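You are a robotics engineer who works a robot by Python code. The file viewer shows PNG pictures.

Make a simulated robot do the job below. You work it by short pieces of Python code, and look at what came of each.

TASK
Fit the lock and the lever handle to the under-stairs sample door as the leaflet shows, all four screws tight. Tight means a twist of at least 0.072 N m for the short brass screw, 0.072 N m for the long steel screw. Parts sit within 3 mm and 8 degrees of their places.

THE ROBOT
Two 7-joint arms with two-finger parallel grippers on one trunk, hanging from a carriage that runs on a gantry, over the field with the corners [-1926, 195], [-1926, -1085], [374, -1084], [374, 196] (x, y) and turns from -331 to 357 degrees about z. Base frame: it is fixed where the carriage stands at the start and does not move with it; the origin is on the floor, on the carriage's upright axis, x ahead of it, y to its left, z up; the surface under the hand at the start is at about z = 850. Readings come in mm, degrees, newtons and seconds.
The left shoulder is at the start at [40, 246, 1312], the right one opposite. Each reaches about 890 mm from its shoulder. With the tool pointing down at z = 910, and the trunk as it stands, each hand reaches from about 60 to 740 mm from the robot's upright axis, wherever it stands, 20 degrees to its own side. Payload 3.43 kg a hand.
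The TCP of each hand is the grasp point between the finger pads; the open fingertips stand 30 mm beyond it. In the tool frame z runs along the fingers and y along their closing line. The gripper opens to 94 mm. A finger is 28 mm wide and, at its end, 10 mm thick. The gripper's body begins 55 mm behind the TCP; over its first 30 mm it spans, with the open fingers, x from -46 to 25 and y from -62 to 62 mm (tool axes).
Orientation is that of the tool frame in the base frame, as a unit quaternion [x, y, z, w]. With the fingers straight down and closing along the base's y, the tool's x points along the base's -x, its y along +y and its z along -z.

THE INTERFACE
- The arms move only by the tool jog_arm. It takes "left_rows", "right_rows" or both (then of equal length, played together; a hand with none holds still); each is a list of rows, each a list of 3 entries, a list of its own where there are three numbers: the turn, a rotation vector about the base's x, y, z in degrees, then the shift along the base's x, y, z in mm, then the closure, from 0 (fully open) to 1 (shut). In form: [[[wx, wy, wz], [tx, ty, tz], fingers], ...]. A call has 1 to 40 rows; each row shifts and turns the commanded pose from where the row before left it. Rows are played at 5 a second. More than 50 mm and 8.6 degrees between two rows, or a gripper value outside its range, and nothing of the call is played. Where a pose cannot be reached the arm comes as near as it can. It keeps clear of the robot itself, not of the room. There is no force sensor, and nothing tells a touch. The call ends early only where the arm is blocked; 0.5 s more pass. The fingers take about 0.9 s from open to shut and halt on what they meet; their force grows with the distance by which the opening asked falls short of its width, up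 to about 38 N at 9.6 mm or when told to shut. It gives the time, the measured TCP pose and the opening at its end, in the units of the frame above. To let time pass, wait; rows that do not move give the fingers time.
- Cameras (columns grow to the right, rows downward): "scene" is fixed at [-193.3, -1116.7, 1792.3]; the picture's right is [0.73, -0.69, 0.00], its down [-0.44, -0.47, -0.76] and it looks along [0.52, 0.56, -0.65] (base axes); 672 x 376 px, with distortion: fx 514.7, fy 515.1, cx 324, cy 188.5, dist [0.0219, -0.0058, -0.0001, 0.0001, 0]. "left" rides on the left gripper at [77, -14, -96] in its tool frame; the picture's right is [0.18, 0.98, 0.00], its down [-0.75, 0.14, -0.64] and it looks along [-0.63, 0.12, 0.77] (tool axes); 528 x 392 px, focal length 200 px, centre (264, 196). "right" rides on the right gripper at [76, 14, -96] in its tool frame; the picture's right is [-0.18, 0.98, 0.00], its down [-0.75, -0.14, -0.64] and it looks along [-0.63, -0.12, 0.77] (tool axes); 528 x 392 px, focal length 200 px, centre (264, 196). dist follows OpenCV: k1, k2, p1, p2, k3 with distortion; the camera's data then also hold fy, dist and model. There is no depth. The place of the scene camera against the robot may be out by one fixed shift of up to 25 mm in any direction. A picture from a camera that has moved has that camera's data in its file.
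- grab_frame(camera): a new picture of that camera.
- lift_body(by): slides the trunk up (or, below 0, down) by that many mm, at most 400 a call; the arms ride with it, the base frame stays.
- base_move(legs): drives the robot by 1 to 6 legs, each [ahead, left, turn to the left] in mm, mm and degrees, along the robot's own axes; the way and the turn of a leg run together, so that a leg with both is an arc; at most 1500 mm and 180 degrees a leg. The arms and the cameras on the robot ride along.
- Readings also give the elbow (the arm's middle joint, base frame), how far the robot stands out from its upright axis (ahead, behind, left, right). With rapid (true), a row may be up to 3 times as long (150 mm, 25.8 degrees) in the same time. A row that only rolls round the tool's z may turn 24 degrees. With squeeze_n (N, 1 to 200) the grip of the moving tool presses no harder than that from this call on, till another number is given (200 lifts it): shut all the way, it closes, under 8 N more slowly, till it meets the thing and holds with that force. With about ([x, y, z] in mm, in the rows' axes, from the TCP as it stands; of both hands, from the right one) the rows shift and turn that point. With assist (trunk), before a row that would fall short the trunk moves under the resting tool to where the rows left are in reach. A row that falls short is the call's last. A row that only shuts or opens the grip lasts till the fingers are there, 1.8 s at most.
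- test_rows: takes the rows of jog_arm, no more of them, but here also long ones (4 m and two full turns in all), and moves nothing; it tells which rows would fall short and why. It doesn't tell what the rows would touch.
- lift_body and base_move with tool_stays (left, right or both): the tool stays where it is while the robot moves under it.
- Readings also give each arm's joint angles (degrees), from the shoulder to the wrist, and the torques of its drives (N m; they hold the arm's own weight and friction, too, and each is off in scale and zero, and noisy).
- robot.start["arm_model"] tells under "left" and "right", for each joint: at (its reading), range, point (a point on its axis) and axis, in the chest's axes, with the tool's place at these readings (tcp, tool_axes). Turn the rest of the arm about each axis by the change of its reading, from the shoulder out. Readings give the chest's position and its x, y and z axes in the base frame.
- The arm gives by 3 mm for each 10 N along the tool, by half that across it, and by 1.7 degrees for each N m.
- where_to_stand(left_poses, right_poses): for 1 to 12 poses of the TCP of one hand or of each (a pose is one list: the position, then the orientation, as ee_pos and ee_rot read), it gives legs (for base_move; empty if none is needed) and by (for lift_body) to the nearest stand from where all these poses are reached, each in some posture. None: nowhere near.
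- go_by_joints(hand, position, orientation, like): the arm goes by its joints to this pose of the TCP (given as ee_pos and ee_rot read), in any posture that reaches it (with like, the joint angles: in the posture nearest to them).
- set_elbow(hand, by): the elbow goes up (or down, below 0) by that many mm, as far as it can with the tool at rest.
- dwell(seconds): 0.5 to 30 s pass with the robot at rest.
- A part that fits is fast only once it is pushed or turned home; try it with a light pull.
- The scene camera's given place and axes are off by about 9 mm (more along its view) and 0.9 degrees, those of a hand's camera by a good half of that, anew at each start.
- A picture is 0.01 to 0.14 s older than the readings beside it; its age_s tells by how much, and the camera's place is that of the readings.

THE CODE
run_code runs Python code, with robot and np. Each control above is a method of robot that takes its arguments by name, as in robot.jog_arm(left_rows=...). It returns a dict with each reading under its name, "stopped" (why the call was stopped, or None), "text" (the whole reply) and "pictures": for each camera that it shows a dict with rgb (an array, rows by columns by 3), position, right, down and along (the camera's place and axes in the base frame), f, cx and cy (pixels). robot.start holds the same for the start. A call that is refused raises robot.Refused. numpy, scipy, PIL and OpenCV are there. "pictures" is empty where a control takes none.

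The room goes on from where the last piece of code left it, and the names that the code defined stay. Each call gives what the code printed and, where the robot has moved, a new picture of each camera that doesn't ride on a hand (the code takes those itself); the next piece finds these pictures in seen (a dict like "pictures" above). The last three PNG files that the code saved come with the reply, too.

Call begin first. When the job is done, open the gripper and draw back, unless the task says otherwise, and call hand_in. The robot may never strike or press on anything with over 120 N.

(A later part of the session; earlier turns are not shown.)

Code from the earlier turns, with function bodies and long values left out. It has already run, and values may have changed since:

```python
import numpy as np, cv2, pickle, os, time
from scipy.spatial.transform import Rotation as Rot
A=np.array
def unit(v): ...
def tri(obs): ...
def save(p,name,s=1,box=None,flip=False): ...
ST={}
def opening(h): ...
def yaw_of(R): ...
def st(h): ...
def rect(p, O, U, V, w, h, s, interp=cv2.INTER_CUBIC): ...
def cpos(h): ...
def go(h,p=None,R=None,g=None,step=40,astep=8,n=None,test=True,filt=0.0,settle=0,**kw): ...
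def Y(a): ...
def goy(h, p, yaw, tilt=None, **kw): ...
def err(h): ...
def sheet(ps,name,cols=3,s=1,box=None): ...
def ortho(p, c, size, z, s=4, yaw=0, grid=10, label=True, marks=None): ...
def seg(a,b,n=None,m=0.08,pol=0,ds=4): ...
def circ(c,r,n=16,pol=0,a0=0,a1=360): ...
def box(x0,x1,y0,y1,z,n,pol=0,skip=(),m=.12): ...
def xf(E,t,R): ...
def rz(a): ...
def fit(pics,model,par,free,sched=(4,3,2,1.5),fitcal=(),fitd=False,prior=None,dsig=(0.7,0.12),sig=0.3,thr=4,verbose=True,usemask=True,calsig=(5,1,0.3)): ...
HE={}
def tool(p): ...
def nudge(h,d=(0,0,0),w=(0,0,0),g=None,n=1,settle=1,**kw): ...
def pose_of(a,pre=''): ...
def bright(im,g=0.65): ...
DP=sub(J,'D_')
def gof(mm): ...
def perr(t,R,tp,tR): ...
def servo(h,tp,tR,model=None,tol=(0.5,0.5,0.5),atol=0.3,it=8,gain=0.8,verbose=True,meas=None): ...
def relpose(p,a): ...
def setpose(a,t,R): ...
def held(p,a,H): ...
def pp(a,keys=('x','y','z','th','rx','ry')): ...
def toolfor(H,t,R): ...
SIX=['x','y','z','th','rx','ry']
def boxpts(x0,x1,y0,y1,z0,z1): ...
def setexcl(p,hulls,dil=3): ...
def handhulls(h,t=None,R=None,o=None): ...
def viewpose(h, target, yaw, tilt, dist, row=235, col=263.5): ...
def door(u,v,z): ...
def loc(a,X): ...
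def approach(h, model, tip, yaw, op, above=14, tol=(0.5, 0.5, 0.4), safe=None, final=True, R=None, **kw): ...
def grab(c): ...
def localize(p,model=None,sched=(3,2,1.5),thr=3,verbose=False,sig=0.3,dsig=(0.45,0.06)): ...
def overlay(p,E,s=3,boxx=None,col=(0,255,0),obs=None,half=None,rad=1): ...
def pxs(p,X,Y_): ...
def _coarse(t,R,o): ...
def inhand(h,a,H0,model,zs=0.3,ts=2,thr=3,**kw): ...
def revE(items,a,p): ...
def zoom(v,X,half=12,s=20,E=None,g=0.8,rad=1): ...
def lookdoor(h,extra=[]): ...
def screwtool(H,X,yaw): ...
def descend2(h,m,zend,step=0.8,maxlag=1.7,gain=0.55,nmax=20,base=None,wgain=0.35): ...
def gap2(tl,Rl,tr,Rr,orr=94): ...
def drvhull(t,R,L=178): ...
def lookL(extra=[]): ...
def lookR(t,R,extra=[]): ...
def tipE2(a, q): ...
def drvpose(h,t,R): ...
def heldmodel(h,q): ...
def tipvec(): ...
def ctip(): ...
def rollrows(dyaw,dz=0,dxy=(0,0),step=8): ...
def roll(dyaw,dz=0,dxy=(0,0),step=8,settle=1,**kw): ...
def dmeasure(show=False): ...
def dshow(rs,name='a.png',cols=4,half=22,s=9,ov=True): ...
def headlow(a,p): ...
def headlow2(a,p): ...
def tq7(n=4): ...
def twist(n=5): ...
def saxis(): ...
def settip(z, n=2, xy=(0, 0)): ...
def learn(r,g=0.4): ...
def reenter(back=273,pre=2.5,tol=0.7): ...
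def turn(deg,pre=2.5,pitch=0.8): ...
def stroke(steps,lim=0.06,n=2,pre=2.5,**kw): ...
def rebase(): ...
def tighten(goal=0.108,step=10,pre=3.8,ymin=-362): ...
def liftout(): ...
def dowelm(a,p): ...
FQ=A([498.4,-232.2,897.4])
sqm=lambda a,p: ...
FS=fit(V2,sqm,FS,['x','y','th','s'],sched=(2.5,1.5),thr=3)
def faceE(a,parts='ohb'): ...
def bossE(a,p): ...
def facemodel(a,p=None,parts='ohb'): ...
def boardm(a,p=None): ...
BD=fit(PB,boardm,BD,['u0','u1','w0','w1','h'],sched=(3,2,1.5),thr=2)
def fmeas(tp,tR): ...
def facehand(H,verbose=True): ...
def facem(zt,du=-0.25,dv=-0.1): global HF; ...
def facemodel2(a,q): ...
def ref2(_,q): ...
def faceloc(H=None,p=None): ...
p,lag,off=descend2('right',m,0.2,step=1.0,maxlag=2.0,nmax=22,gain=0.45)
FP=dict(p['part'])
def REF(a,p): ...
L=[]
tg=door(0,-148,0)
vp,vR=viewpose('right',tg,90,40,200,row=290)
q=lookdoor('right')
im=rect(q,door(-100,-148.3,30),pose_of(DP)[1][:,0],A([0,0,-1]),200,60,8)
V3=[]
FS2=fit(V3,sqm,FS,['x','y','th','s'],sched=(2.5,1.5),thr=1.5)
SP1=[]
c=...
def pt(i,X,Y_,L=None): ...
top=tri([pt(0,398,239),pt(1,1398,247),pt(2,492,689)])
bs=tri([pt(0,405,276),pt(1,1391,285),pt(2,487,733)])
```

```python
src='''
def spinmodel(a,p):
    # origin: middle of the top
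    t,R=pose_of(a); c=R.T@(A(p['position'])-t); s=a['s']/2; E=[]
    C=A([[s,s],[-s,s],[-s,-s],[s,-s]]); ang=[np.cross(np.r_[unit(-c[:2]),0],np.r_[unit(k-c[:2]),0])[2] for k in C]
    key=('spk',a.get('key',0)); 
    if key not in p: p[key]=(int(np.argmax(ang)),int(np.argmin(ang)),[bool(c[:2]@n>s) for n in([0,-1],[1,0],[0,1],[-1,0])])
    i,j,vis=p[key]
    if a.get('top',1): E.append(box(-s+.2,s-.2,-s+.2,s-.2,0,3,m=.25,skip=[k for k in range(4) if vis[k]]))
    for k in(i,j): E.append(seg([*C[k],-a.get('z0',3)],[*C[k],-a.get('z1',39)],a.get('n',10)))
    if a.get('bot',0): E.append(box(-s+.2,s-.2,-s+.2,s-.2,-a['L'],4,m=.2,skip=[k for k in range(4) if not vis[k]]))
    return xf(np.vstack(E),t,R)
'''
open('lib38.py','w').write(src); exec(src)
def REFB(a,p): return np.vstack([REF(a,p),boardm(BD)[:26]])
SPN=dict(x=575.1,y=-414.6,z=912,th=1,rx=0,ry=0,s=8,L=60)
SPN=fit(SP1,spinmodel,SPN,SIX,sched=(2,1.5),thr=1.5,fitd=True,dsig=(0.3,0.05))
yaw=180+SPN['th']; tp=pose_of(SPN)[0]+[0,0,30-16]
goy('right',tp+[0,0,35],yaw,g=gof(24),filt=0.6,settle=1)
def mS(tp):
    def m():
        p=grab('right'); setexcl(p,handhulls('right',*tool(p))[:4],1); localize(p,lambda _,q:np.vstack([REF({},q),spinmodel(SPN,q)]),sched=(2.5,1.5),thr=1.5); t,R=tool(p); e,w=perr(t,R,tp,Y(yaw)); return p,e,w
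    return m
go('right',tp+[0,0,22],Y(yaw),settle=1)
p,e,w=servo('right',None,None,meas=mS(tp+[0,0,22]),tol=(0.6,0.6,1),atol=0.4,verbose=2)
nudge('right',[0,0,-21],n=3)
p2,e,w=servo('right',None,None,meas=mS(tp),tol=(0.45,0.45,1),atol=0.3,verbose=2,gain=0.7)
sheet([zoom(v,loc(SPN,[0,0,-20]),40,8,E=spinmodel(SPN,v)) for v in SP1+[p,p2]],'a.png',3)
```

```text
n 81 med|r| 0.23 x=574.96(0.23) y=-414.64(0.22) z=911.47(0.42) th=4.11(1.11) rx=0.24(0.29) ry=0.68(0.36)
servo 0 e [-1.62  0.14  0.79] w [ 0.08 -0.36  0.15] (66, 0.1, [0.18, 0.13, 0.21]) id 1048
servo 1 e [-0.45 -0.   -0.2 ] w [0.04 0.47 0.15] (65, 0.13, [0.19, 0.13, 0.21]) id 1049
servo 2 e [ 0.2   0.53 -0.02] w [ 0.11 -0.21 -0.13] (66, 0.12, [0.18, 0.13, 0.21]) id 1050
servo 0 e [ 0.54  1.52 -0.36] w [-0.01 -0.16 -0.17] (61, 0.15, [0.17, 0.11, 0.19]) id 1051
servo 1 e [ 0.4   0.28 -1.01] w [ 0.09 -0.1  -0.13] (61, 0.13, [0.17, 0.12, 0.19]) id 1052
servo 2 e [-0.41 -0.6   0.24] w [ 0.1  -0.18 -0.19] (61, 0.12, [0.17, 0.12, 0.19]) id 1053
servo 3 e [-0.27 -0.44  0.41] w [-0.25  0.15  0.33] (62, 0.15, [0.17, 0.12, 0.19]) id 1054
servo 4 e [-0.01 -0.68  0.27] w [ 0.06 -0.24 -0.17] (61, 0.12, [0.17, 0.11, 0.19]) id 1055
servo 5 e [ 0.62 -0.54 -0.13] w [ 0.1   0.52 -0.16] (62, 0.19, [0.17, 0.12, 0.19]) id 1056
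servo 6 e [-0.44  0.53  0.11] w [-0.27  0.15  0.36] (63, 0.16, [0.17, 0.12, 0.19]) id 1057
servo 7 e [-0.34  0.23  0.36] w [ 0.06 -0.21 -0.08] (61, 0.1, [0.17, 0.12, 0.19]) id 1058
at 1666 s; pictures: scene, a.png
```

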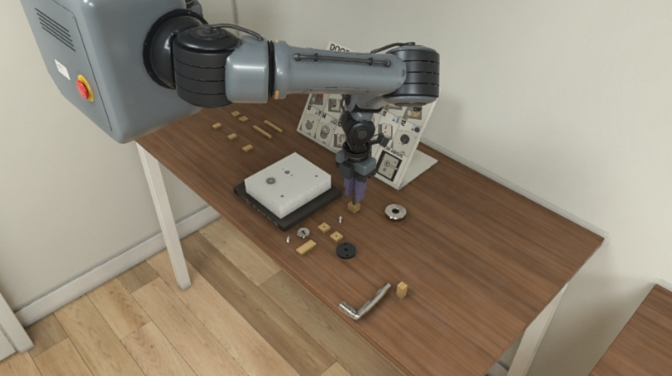

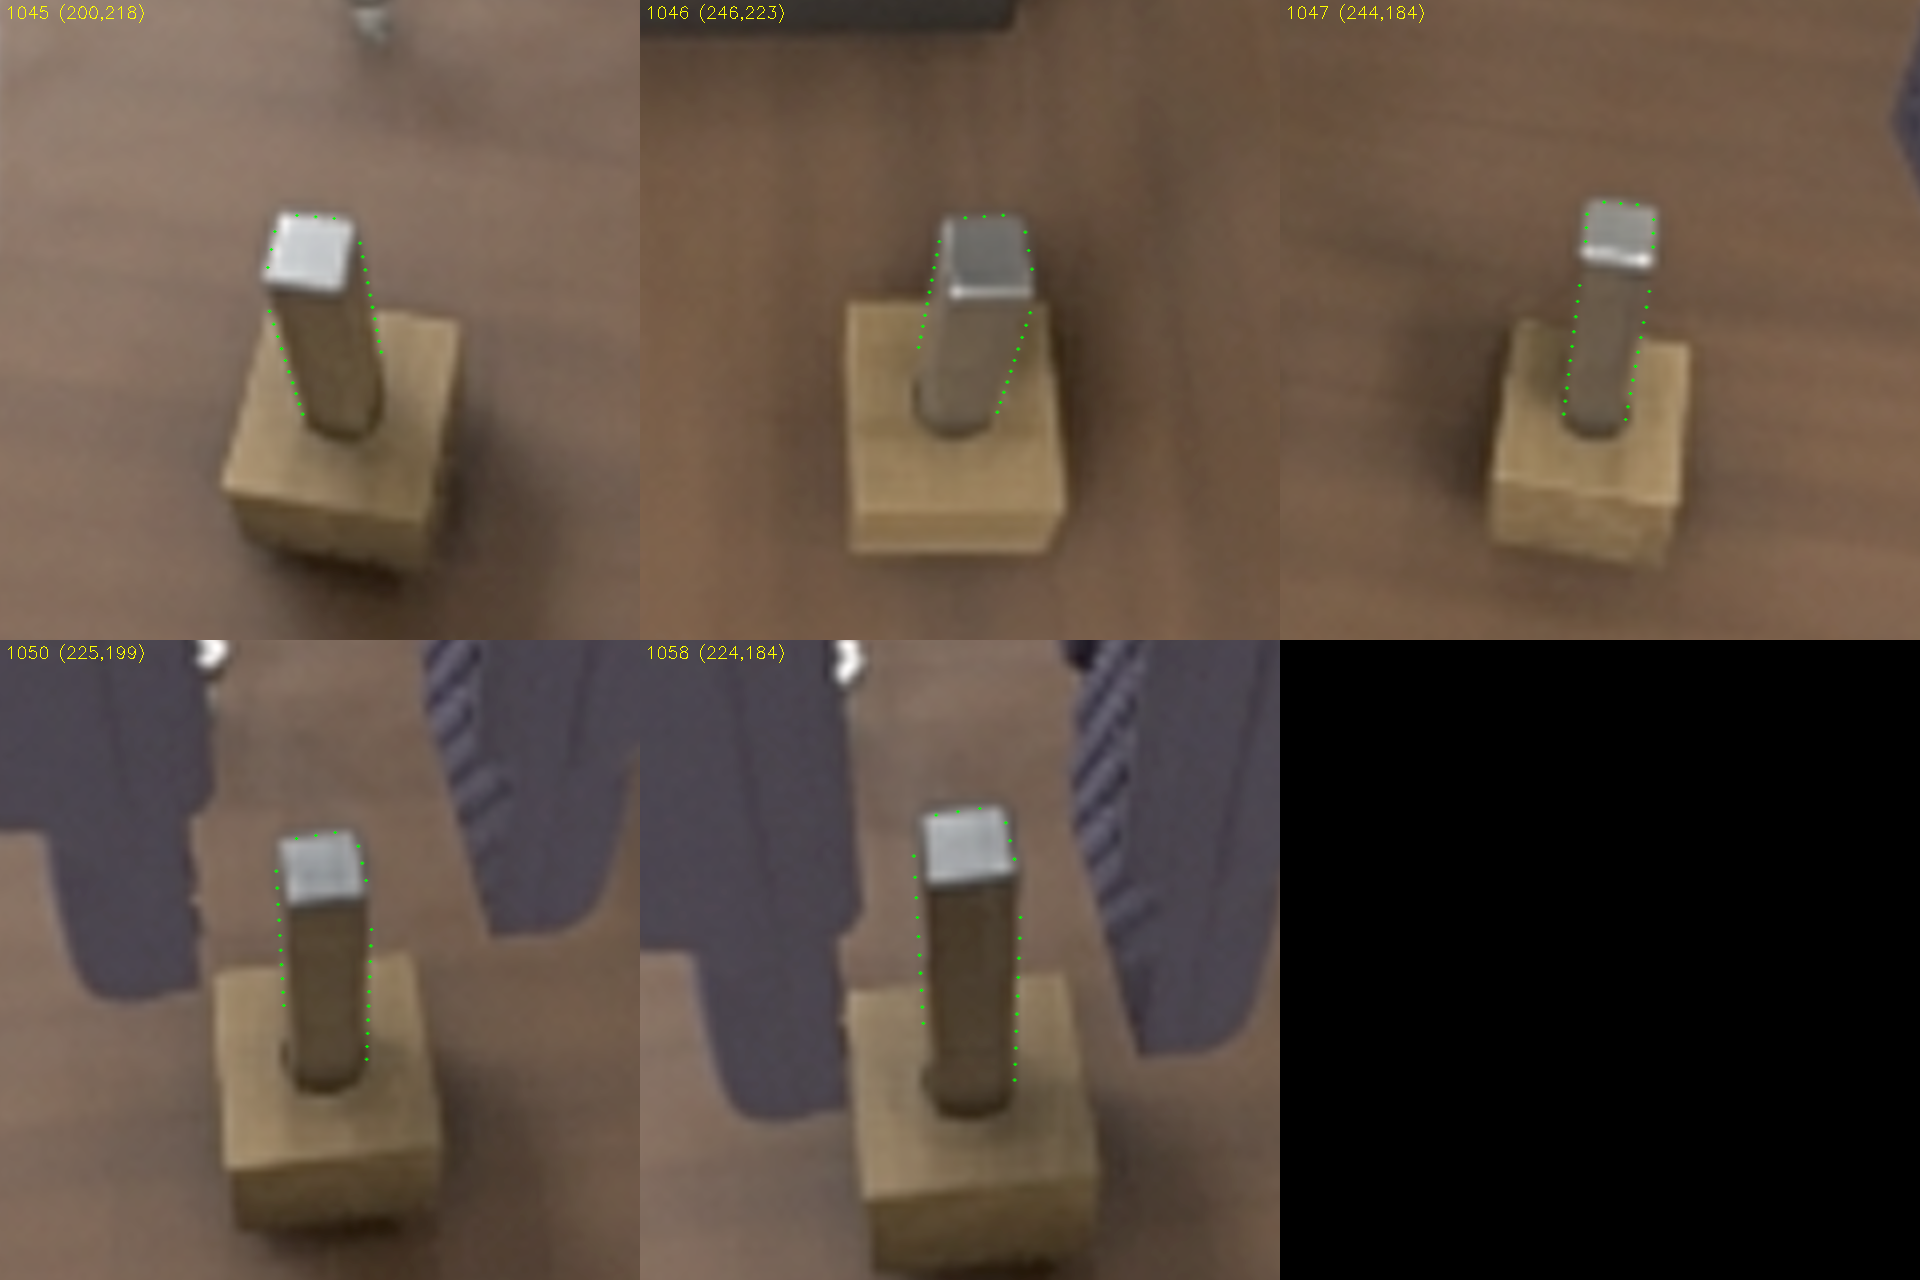

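```python
nudge('right',w=[0,0,181-yaw]); yaw=181; SPN['th']=1
p2,e,w=servo('right',None,None,meas=mS(tp),tol=(0.6,0.45,1),atol=0.35,verbose=2,gain=0.7,it=4)
nudge('right',g=gof(12),settle=1)
nudge('right',g=1,settle=2,squeeze_n=200); print(opening('right'))
p3,e,w=mS(tp)(); HSp0=relpose(p3,SPN); print(HSp0[0],HSp0[1][:,2],e)
for k in range(4):
    nudge('right',[0,0,7],n=2); print(err('right')[0],A(ST['right_joint torques'])[[0,2,3]])
p4=grab('right')
go('right',cpos('right')+[0,0,60],step=15,settle=1)
c=door(40,-105,22); go('right',[c[0],c[1],cpos('right')[2]],step=20,settle=1)
p5=lookdoor('right')
sheet([zoom(v,loc(held(v,SPN,HSp0),[0,0,-30]),40,8,E=spinmodel(dict(held(v,SPN,HSp0),z1=58,bot=1),v)) for v in (p3,p4,p5)],'a.png',3); st('right')
```

```text
servo 0 e [-0.8   0.25 -0.13] w [ 0.09 -0.15 -0.14] (62, 0.11, [0.17, 0.11, 0.2]) id 1059
servo 1 e [-0.15  1.23  1.07] w [ 0.09 -0.23 -0.26] (62, 0.15, [0.18, 0.11, 0.2]) id 1060
servo 2 e [ 0.44 -0.28 -0.81] w [ 0.12 -0.21  0.3 ] (62, 0.09, [0.17, 0.11, 0.2]) id 1061
6.9
[ 0.66  0.43 14.48] [ 0.01  0.01 -1.  ] [ 0.62 -0.45 -0.48]
[-0.93 -1.06 -1.87] [18.57  7.94  1.46]
[-0.33 -0.96 -1.07] [18.96  7.91  1.14]
[-0.13 -0.76 -0.17] [18.97  7.71  0.59]
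[ 0.37 -0.66 -1.07] [18.51  7.76  0.31]
right pos [ 525.3 -280.9 1017.9] yaw -179.2 z [0.004, 0.002, -1.0] open 6.9 j [88.7, 21.8, -112.7, 111.0, -68.5, -9.4, -2.2] t 1676.2
at 1676 s; pictures: scene, a.png
```

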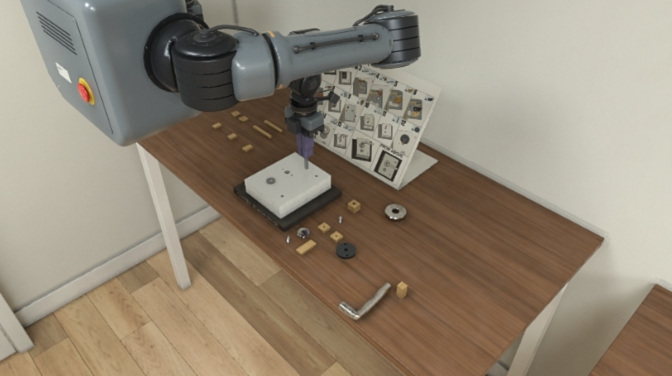

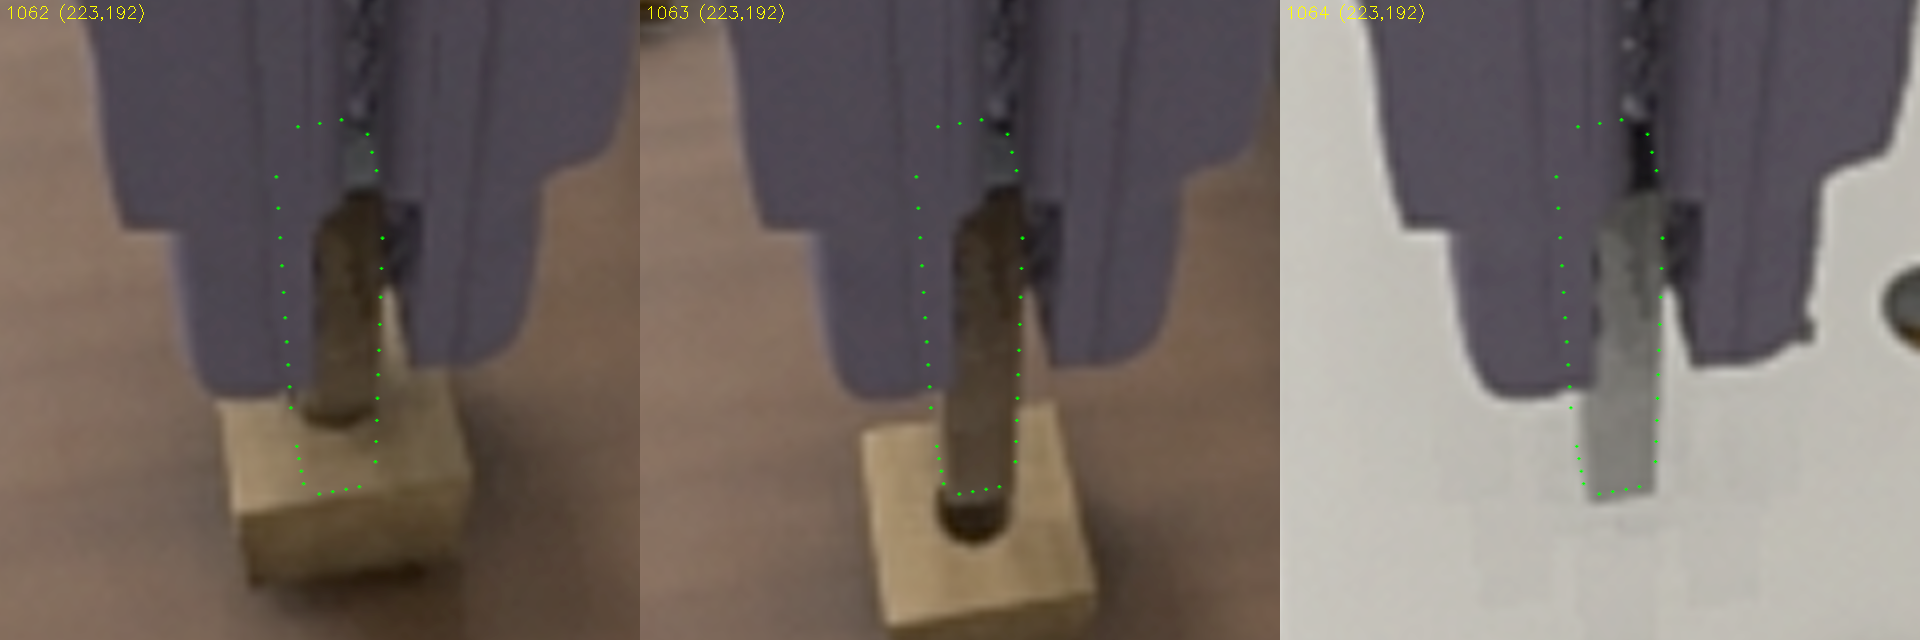

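```python
SPN['L']=62
# origin moved to the lower end for the fit
def spinlow(a,p):
    t,R=pose_of(a); b=setpose(dict(a,top=0,z0=38,z1=58,n=6,bot=1,key=1),t+R[:,2]*a['L'],R); return spinmodel(b,p)
t,R=tool(p5); a=setpose(dict(SPN),t+R@A([0.66,0,76.5]),R@A([[1,0,0],[0,-1,0],[0,0,-1.]])); print(pp(a))
a=fit([p5],spinlow,a,['x','y','s'],sched=(2,1.5,1.2),thr=2,prior=dict(s=0.2))
HSp=relpose(p5,a); print(HSp[0])
save(zoom(p5,pose_of(a)[0],20,16,E=spinlow(a,p5)),'b.png')
XS=A([499.0,-232.2,897.4]); yaw=181.3
tp,tR=screwtool(HSp,XS+[0,0,22],yaw)
go('right',tp+[0,0,12],tR,step=15,filt=0.6); go('right',tp,tR,settle=1)
def spmeas(z):
    def m():
        p=grab('right'); t,R=tool(p); setexcl(p,handhulls('right',t,R)[:4]+[xf(boxpts(-5,5,-5,5,20,78),t,R)],1); localize(p); p.pop('excl')
        t,R=tool(p); tip=t+R@HSp[0]; w=perr(t,R,t,Y(yaw))[1]; e=XS+[0,0,z]-tip; p['tip']=tip-XS; p['z']=p['tip'][2]
        return p,e-np.cross(np.radians(w),tip-t),w
    return m
p,e,w=servo('right',None,None,meas=spmeas(19),tol=(0.4,0.4,1),atol=0.35,verbose=2,gain=0.7)
sheet([zoom(p,XS+[0,0,17],25,14,E=np.vstack([spinlow(held(p,a,HSp),p),circ(loc(FP,[FP['su'],FP['sv'],0]),7,24)]))],'a.png',1)
```

```text
x=525.85 y=-281.64 z=939.24 th=0.80 rx=0.04 ry=-0.11
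n 18 med|r| 0.14 x=525.82(0.16) y=-281.43(0.08) s=7.65(0.12)
[ 0.63 -0.21 76.5 ]
servo 0 e [ 0.48  1.31 -2.66] w [ 0.27 -0.13  0.03] (78, 0.08, [0.15, 0.2, 0.12]) id 1065
servo 1 e [-0.83  0.58  0.32] w [-0.08  0.23  0.02] (78, 0.1, [0.15, 0.19, 0.12]) id 1066
servo 2 e [ 0.03 -0.33 -0.2 ] w [0.06 0.22 0.05] (78, 0.07, [0.15, 0.19, 0.12]) id 1067
at 1680 s; pictures: scene, b.png, a.png
```

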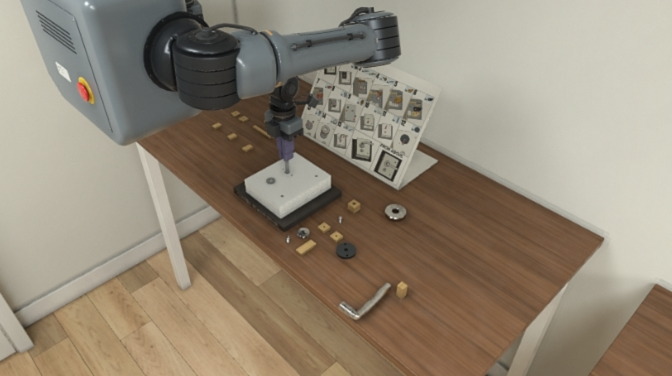

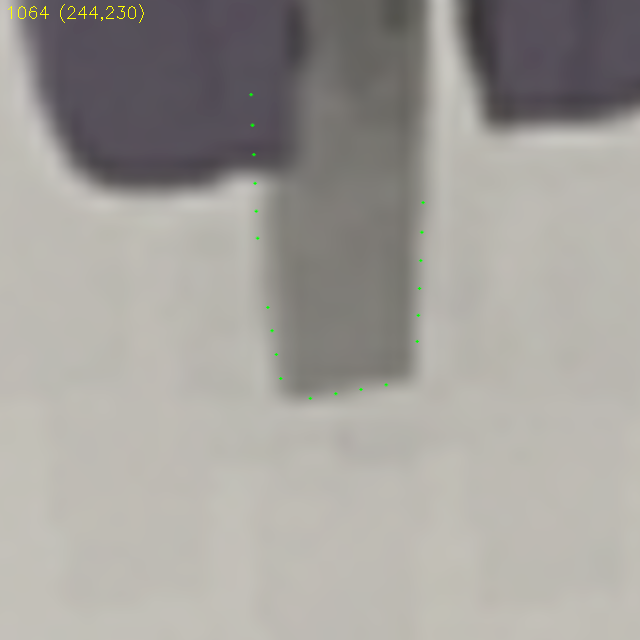

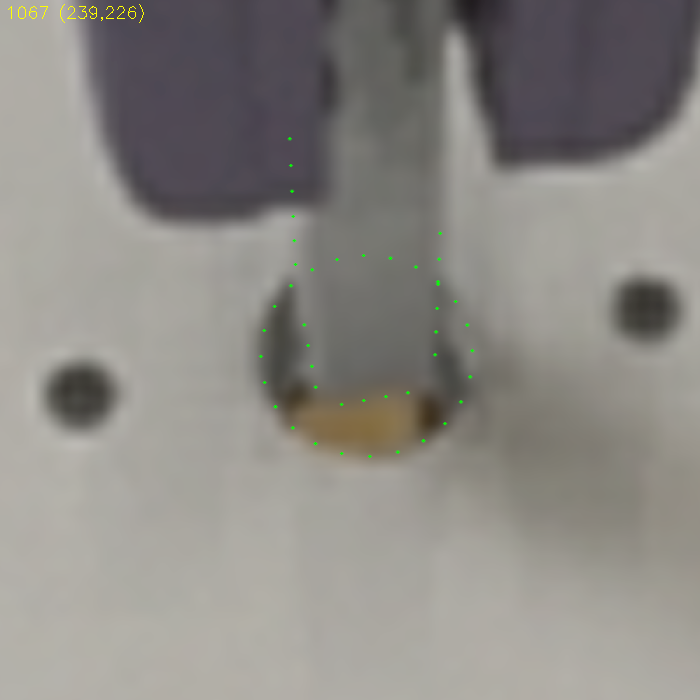

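```python
nudge('right',[0,0,-16],n=4)
p,e,w=servo('right',None,None,meas=spmeas(2.2),tol=(0.3,0.3,0.8),atol=0.35,verbose=2,gain=0.6,it=10)
m=spmeas(0)
p,lag,off=descend2('right',m,-12.5,step=0.9,maxlag=1.9,nmax=20,gain=0.45)
```

```text
servo 0 e [ 0.45  0.9  -0.94] w [0.06 0.23 0.  ] (78, 0.08, [0.13, 0.18, 0.11]) id 1068
servo 1 e [ 0.08  0.41 -0.69] w [-0.04 -0.5  -0.02] (78, 0.1, [0.13, 0.18, 0.11]) id 1069
servo 2 e [-1.42 -0.59  0.2 ] w [0.06 0.05 0.04] (76, 0.09, [0.13, 0.18, 0.11]) id 1070
servo 3 e [ 0.1   0.45 -0.23] w [-0.03 -0.05  0.01] (78, 0.09, [0.13, 0.18, 0.11]) id 1071
servo 4 e [ 0.08  0.56 -0.19] w [-0.03 -0.03  0.01] (78, 0.09, [0.13, 0.18, 0.11]) id 1072
servo 5 e [ 0.88 -0.16 -0.03] w [0.07 0.05 0.  ] (78, 0.09, [0.13, 0.18, 0.11]) id 1073
servo 6 e [-0.35 -0.    0.08] w [-0.03  0.   -0.07] (78, 0.09, [0.13, 0.18, 0.11]) id 1074
servo 7 e [-0.4   0.02  0.  ] w [-0.04  0.03 -0.05] (77, 0.1, [0.14, 0.18, 0.11]) id 1075
servo 8 e [0.51 0.05 0.23] w [ 0.02 -0.01  0.03] (78, 0.08, [0.13, 0.18, 0.11]) id 1076
servo 9 e [0.56 0.16 0.36] w [ 0.02 -0.01  0.04] (78, 0.09, [0.13, 0.18, 0.11]) id 1077
0 1079 tip [-0.29  0.14  0.93] w [-0.04 -0.02] lag 0.0 [18.83  8.3   1.19 -0.13  0.07] 6.9
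1 1080 tip [-0.04 -0.07 -0.01] w [-0.03 -0.  ] lag -0.0 [18.02  7.9   1.01 -0.04  0.05] 6.9
2 1081 tip [-0.22  0.07 -0.06] w [-0.04  0.01] lag 0.8 [18.24  8.08  1.15 -0.11  0.05] 6.9
3 1082 tip [-0.15 -0.01 -1.88] w [-0.01 -0.07] lag -0.1 [17.95  7.96  0.9  -0.04  0.06] 6.9
4 1083 tip [ 0.66 -0.02 -2.05] w [-0.04 -0.22] lag 0.6 [18.73  8.48  0.25 -0.18  0.02] 6.9
5 1084 tip [ 0.53 -0.04 -2.12] w [-0.06 -0.12] lag 1.4 [18.37  8.05  1.03 -0.03  0.08] 6.9
6 1085 tip [ 0.05 -0.18 -3.52] w [ 0.07 -0.02] lag 1.0 [18.4   8.05  0.99 -0.1   0.11] 6.9
7 1086 tip [ 0.   -0.15 -4.73] w [ 0.06 -0.1 ] lag 0.6 [18.39  8.05  1.1  -0.08  0.05] 6.9
8 1087 tip [-0.05 -0.2  -5.82] w [-0.07 -0.07] lag 0.4 [18.51  8.09  1.16 -0.08  0.04] 6.9
9 1088 tip [ 0.27  0.55 -7.11] w [ 0.08 -0.1 ] lag 0.1 [18.7   8.16  1.01  0.03  0.02] 6.9
10 1089 tip [ 0.2   0.51 -7.16] w [ 0.06 -0.04] lag 0.9 [18.09  7.99  1.24 -0.04  0.09] 6.9
11 1090 tip [ 0.11  0.45 -8.36] w [0.   0.05] lag 0.6 [18.38  7.96  1.16 -0.07  0.05] 6.9
12 1091 tip [-0.23  0.44 -9.51] w [-0.04 -0.01] lag 0.3 [18.12  7.96  0.99 -0.04  0.04] 6.9
13 1092 tip [-0.04  0.46 -9.46] w [-0.03 -0.01] lag 1.1 [18.5   8.11  1.09 -0.1   0.07] 6.9
14 1093 tip [ -0.03   0.37 -10.58] w [-0.07  0.05] lag 0.9 [18.18  8.03  1.25 -0.07  0.09] 6.9
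15 1094 tip [ -0.81  -0.36 -12.8 ] w [0.   0.04] lag -0.4 [18.21  7.98  1.51  0.    0.07] 6.9
at 1694 s; pictures: scene
```

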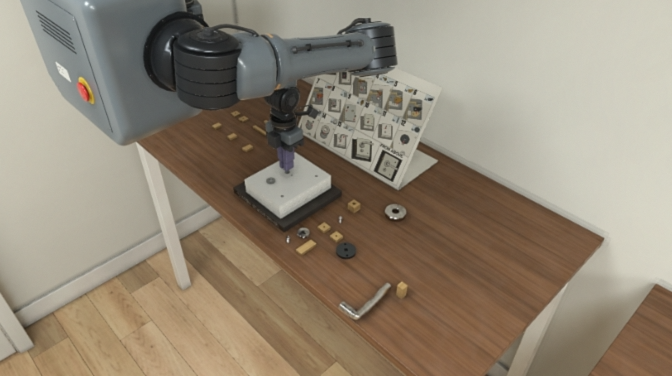

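```python
p,lag,off2=descend2('right',m,-27,step=0.9,maxlag=2.3,nmax=18,gain=0.4,base=off)
```

```text
0 1096 tip [  0.38  -0.38 -13.91] w [-0.01 -0.09] lag -0.5 [18.42  7.95  1.15 -0.14  0.1 ] 6.9
1 1097 tip [  0.13  -0.37 -14.03] w [-0.03  0.  ] lag 0.3 [18.17  8.07  1.12 -0.08  0.07] 6.9
2 1098 tip [  0.11  -0.37 -14.13] w [-0.02 -0.02] lag 1.1 [17.72  7.21  0.86 -0.13  0.08] 6.9
3 1099 tip [  0.02  -0.36 -14.2 ] w [0.09 0.03] lag 1.9 [16.06  6.73  0.47  0.33  0.07] 6.9
4 1100 tip [  0.01  -0.28 -14.17] w [0.17 0.08] lag 2.8 [16.77  6.95  0.81  0.33  0.06] 6.9
at 1697 s; pictures: scene
```

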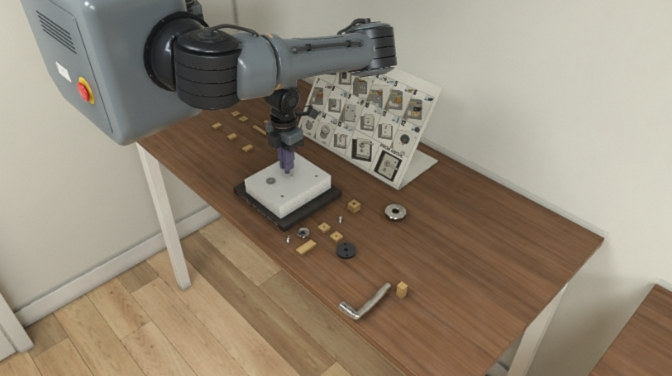

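```python
nudge('right',[0,0,2.4])
nudge('right',g=gof(24),settle=2)
nudge('right',[0,0,30],n=3,g=0.3)
SV=[]
for yaw in (200,110,30):
    b_=rz(yaw)@A([-5,0,0]); goy('right',[499+b_[0],-232+b_[1],990],yaw,g=0,filt=0.6,settle=1); SV.append(lookdoor('right'))
SPI=dict(SPN,x=499,y=-232.2,z=945.3,th=1.3,rx=0,ry=0,z1=29,n=8,key=2,s=7.8)
SPI=fit(SV,spinmodel,SPI,SIX,sched=(2.5,1.5),thr=2)
sheet([zoom(v,loc(SPI,[0,0,-15]),25,10,E=spinmodel(SPI,v)) for v in SV],'a.png',3)
RV=[]
for c,yaw in (((450,-490),200),((440,-500),110),((440,-495),290)):
    if not RV: goy('right',[480,-400,1000],150,filt=0.6)
    goy('right',[c[0],c[1],925],yaw,g=0,filt=0.6,settle=1); RV.append(grab('right')); st('right')
sheet([bright(overlay(v,REF({},v),2,(40,130,490,392)),0.7) for v in RV],'b.png',2)
```

```text
n 66 med|r| 0.09 x=499.53(0.08) y=-231.73(0.08) z=945.85(0.16) th=2.94(0.69) rx=-0.67(0.30) ry=0.35(0.35)
right pos [ 450.9 -490.2  924.1] yaw -160.0 z [0.007, -0.003, -1.0] open 93.9 j [77.0, 58.0, -122.5, 118.9, -53.1, -26.1, -54.8] t 1712.0
right pos [ 439.3 -499.4  924.5] yaw 110.2 z [0.002, -0.001, -1.0] open 93.9 j [69.6, 62.4, -113.7, 119.9, -56.2, -28.1, 31.7] t 1715.2
right pos [ 441.1 -495.6  923.9] yaw -70.0 z [-0.002, 0.004, -1.0] open 93.9 j [77.4, 59.4, -123.7, 120.2, -52.3, -26.3, -145.3] t 1721.2
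at 1721 s; pictures: scene, a.png, b.png
```

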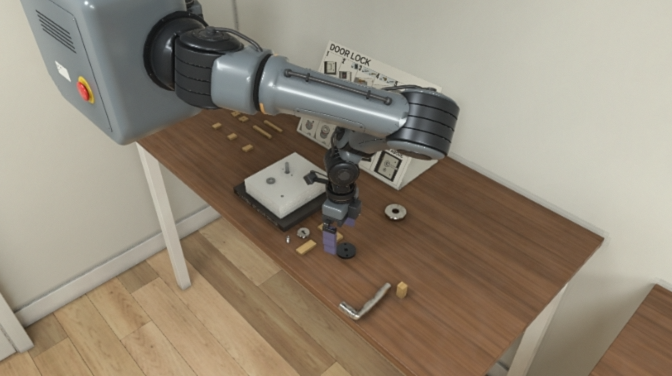

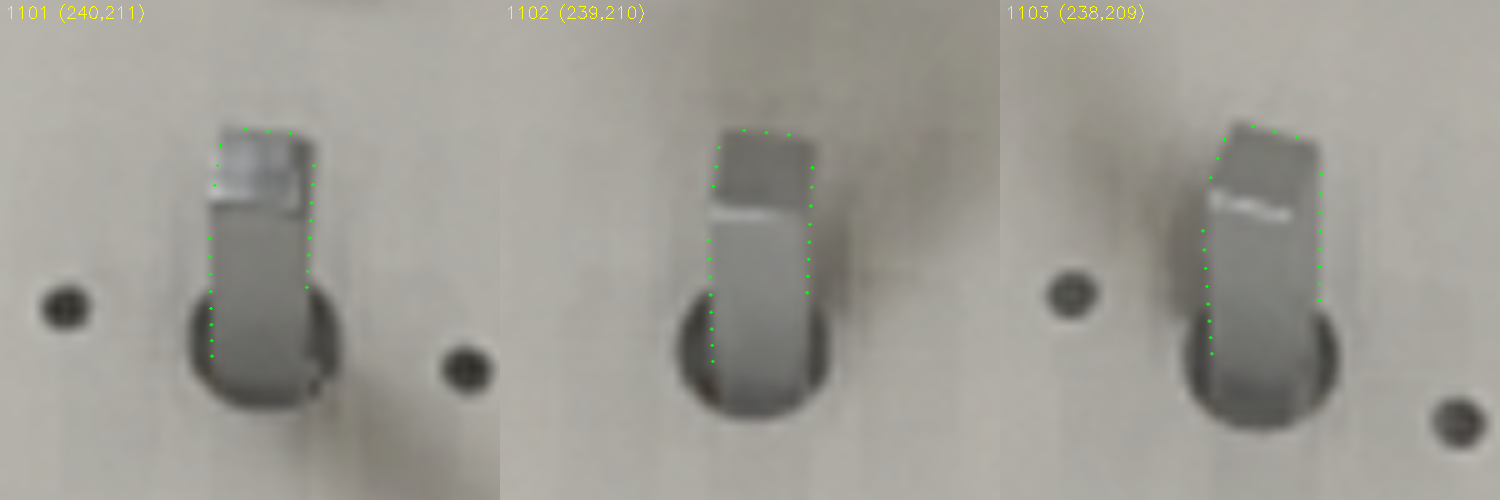

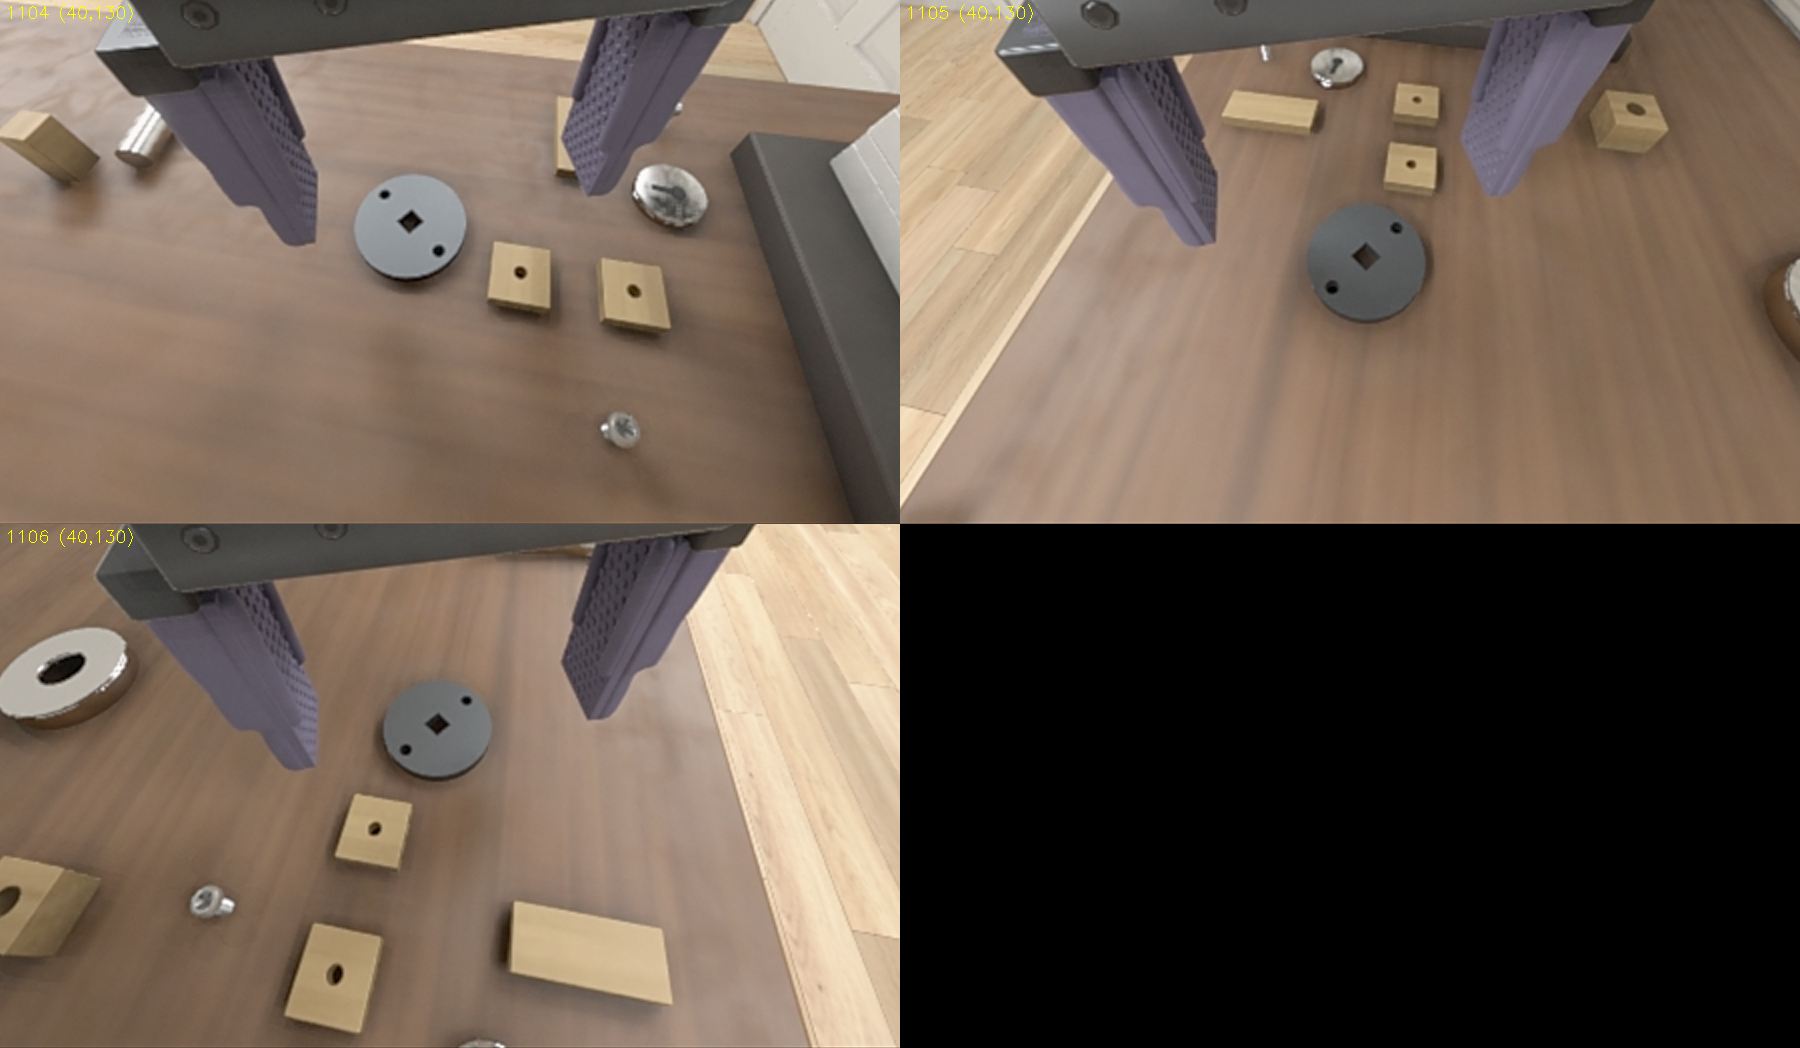

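```python
c0=tri([pt(0,410,221,RV),pt(1,1366,256,RV),pt(2,437,724,RV)]); ha=tri([pt(0,439,251,RV),pt(1,1397,228,RV),pt(2,405,749,RV)]); hb=tri([pt(0,385,194,RV),pt(1,1332,287,RV),pt(2,466,700,RV)]); print(c0,ha,hb)
u=ha[0]-hb[0]; th=np.degrees(np.arctan2(u[1],u[0]))-90; print(th,np.linalg.norm(u))
src='''
def rosemodel(a,p):
    # origin: middle of the top; the screw holes lie along v
    s=a['sq']/2
    E=np.vstack([xf(box(-s,s,-s,s,0,3,m=.25),[0,0,0],rz(a.get('sth',0)))]+[circ([0,k*a['pd'],0],a['pr'],8) for k in(1,-1)])
    E=[xf(E,*pose_of(a)),revE([('far',a['R'],0,85,16),('near',a['R'],-a['t'],70,10)],a,p)]
    if a.get('neartop',1): E.append(revE([('near',a['R'],0,60,10)],a,p))
    return np.vstack(E)
'''
open('lib39.py','w').write(src); exec(src)
RO=dict(x=c0[0][0],y=c0[0][1],z=c0[0][2],th=th,rx=0,ry=0,sq=8.6,pd=19,pr=2.7,R=25,t=c0[0][2]-850,sth=0)
RO=fit(RV,rosemodel,RO,SIX+['sq','pd','pr','R','t','sth'],sched=(3,2,1.5),fitd=True,thr=2.5)
sheet([zoom(v,pose_of(RO)[0],40,7,E=rosemodel(RO,v),g=0.6) for v in RV]+[zoom(v,pose_of(RO)[0],40,7,g=0.6) for v in RV],'a.png',3)
```

```text
(array([ 449.31, -509.6 ,  856.95]), [0.66, 0.59, 0.57]) (array([ 460.96, -494.5 ,  857.06]), [1.04, 0.67, 0.83]) (array([ 437.78, -524.63,  857.19]), [0.89, 0.72, 0.72])
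-37.57172249545039 38.004848251329406
n 192 med|r| 0.10 x=449.14(0.48) y=-509.56(0.47) z=856.88(1.08) th=-37.27(0.19) rx=-0.44(0.32) ry=0.08(0.34) sq=8.55(0.11) pd=18.94(0.12) pr=2.52(0.04) R=24.90(0.15) t=5.82(0.33) sth=0.28(1.58)
at 1721 s; pictures: a.png
```

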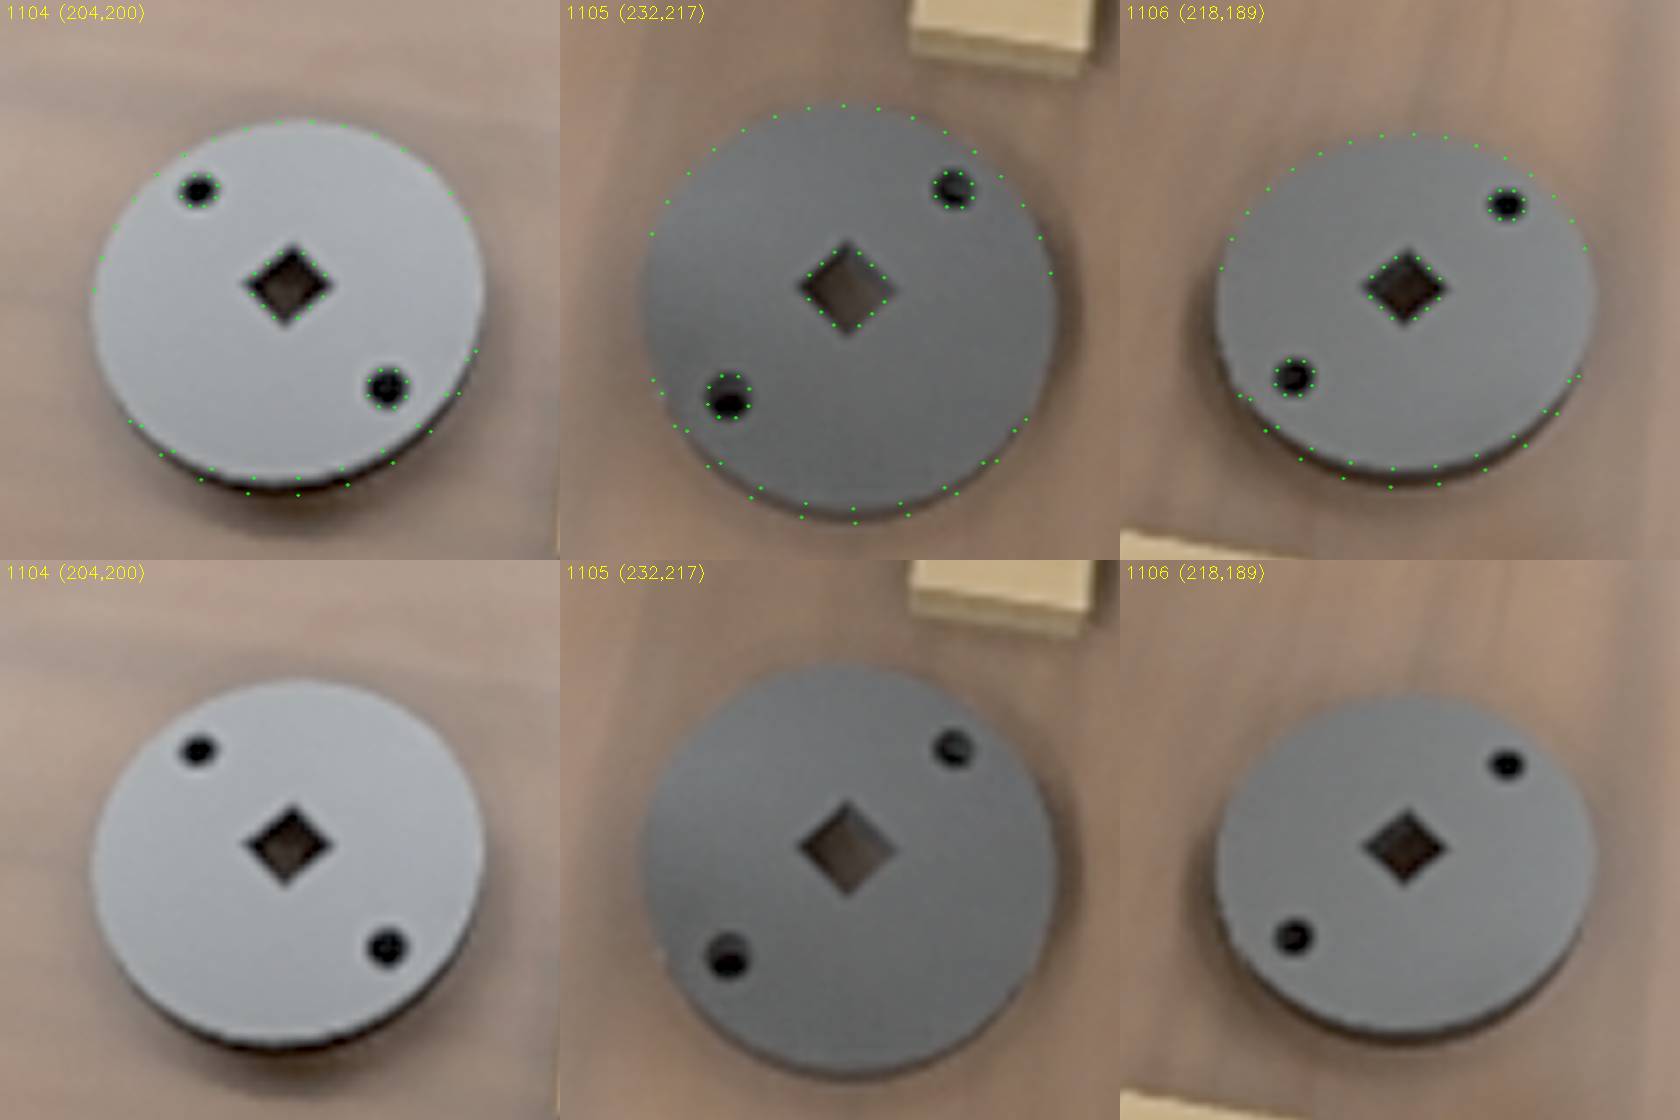

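```python
RO.update(rx=0,ry=0,t=6,sth=0)
yaw=RO['th']+90; c=pose_of(RO)[0]
rm=lambda _,q:rosemodel(RO,q)
goy('right',c+[0,0,70],yaw,g=gof(60),filt=0.6,settle=1)
p=approach('right',rm,c+[0,0,-RO['t']+1.0],yaw,60,above=12,tol=(0.6,0.6,0.5))
nudge('right',g=gof(53),settle=1)
nudge('right',g=1,settle=2,squeeze_n=30); print(opening('right'))
HR0=relpose(p,RO); print(HR0[0])
nudge('right',[0,0,20],n=3)
p2,ro,HR=inhand('right',RO,(HR0[0]*[1,0,1],HR0[1]),rosemodel)
sheet([zoom(v,loc(held(v,RO,H_),[0,0,0]),60,6,E=rosemodel(held(v,RO,H_),v),g=0.6) for v,H_ in((p,HR0),(p2,HR))],'a.png',2)
```

```text
servo 1 e [ 0.05  0.58 -0.61] w [-0.26  0.02  0.17] (64, 0.14, [0.16, 0.16, 0.22]) id 1108
servo 3 e [-0.01 -0.24 -0.31] w [-0.32  0.01  0.04] (64, 0.17, [0.15, 0.15, 0.21]) id 1112
48.5
[ 0.31 -0.22 25.31]
n 60 med|r| 0.20 x=448.57(0.11) y=-510.11(0.11) z=876.33(0.25) th=-37.48(0.28) rx=0.26(0.44) ry=0.06(0.45)
in hand [ 0.02 -0.15 25.11] [-0.27 -0.21  0.13]
at 1736 s; pictures: scene, a.png
```

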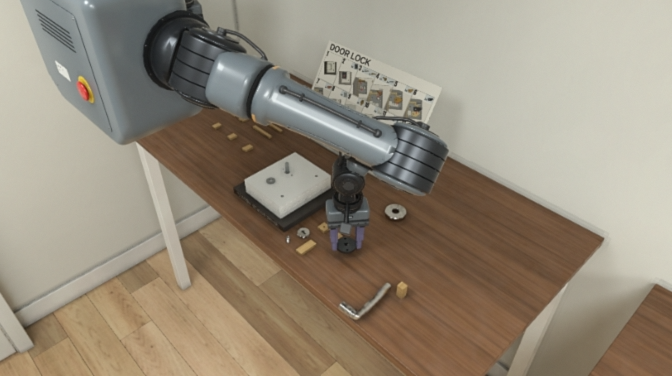

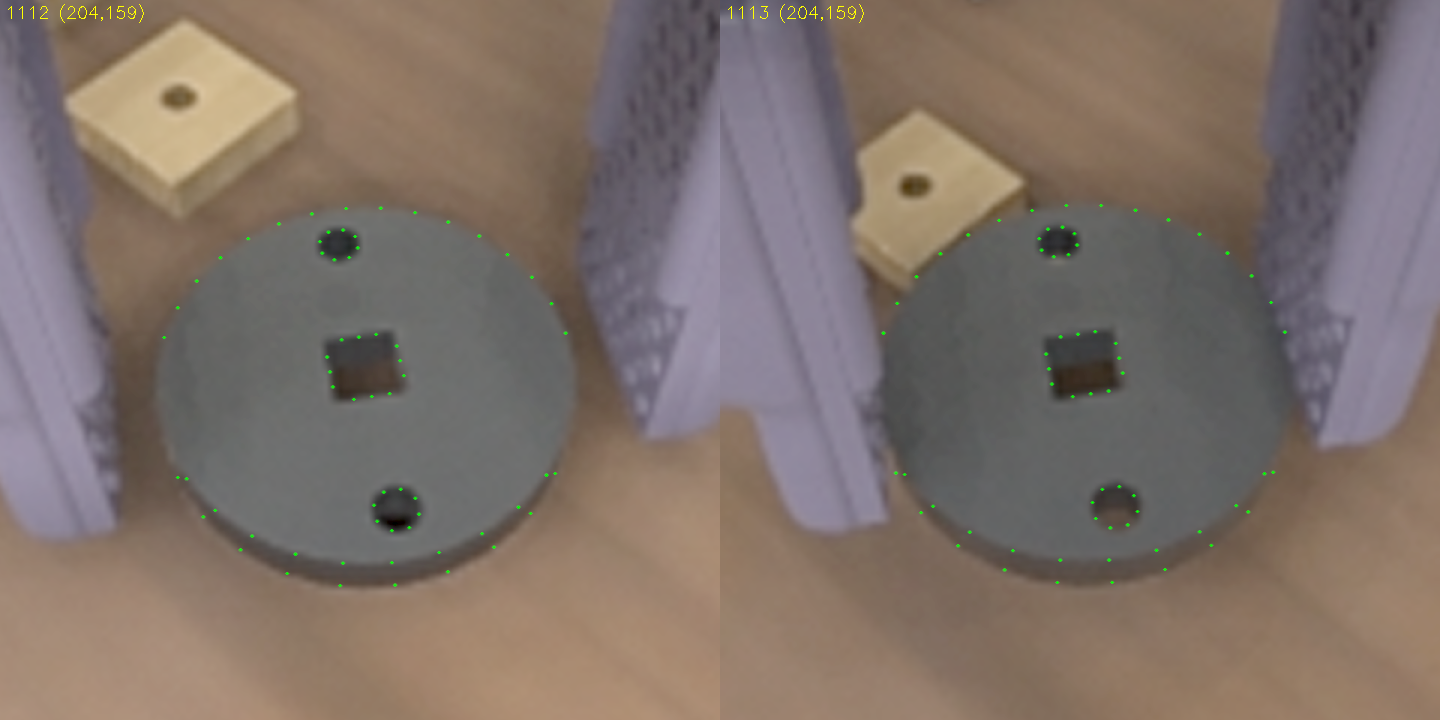

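```python
go('right',[cpos('right')[0],cpos('right')[1],1000],step=20)
RHULL=[np.vstack([circ([0,0,z],25.5,16)[:,:3] for z in(0,-6)])]
def partm(a,H,hull,X,th,zoff=0,extra=[],k0=(0,0,0),zt=0):
    # bring the part's point k0 over X, level, with heading th
    def m():
        p=grab('right'); t,R=tool(p); b=held(p,a,H)
        setexcl(p,handhulls('right',t,R)[:4]+[xf(x,*pose_of(b)) for x in hull]+extra,2); localize(p); p.pop('excl')
        b=held(p,a,H); p['part']=b; k=loc(b,k0); w=np.degrees(Rot.from_matrix(rz(th)@pose_of(b)[1].T).as_rotvec())
        e=A(X)+[0,0,zt]-k; p['tip']=k-A(X); p['z']=p['tip'][2]
        return p,e-np.cross(np.radians(w),k-tool(p)[0]),w
    return m
SPH=[xf(boxpts(-5,5,-5,5,-32,1),pose_of(SPI)[0],np.eye(3))]
XT=pose_of(SPI)[0].copy()
tp,tR=toolfor(HR,XT+[0,0,6+12],rz(2)); print(tp,yaw_of(tR))
go('right',[tp[0],tp[1],1000],tR,step=25,filt=0.6); go('right',tp,tR,settle=1)
m=partm(RO,HR,RHULL,XT,2,extra=SPH,k0=(0,0,-6),zt=2.5)
p,e,w=servo('right',None,None,meas=m,tol=(0.3,0.3,0.8),atol=0.4,verbose=2,gain=0.65,it=12)
E=np.vstack([rosemodel(p['part'],p),xf(box(-4,4,-4,4,0,5),*pose_of(SPI))])
sheet([zoom(p,XT+[0,0,5],20,18,E=E,g=0.6),zoom(p,XT+[0,0,5],20,18,g=0.6)],'a.png',2)
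```

```text
[ 499.34 -231.74  988.96] 92.08459339911836
servo 0 e [-0.01 -0.76 -9.36] w [ 0.21 -0.05  0.05] (59, 0.07, [0.19, 0.16, 0.09]) id 1114
servo 1 e [-0.29  1.49  0.46] w [-0.61 -0.2   0.07] (60, 0.08, [0.18, 0.15, 0.08]) id 1115
servo 2 e [-0.01 -0.44  0.14] w [ 0.13 -0.07  0.07] (59, 0.07, [0.18, 0.15, 0.08]) id 1116
servo 3 e [ 0.76 -0.01  0.21] w [ 0.22 -0.14  0.02] (60, 0.08, [0.18, 0.15, 0.08]) id 1117
servo 4 e [ 0.53 -0.35  0.46] w [-0.2  0.2  0.1] (59, 0.07, [0.18, 0.15, 0.08]) id 1118
servo 5 e [-0.23  0.14 -0.47] w [-0.19  0.21  0.11] (60, 0.07, [0.18, 0.15, 0.08]) id 1119
at 1744 s; pictures: scene, a.png
```

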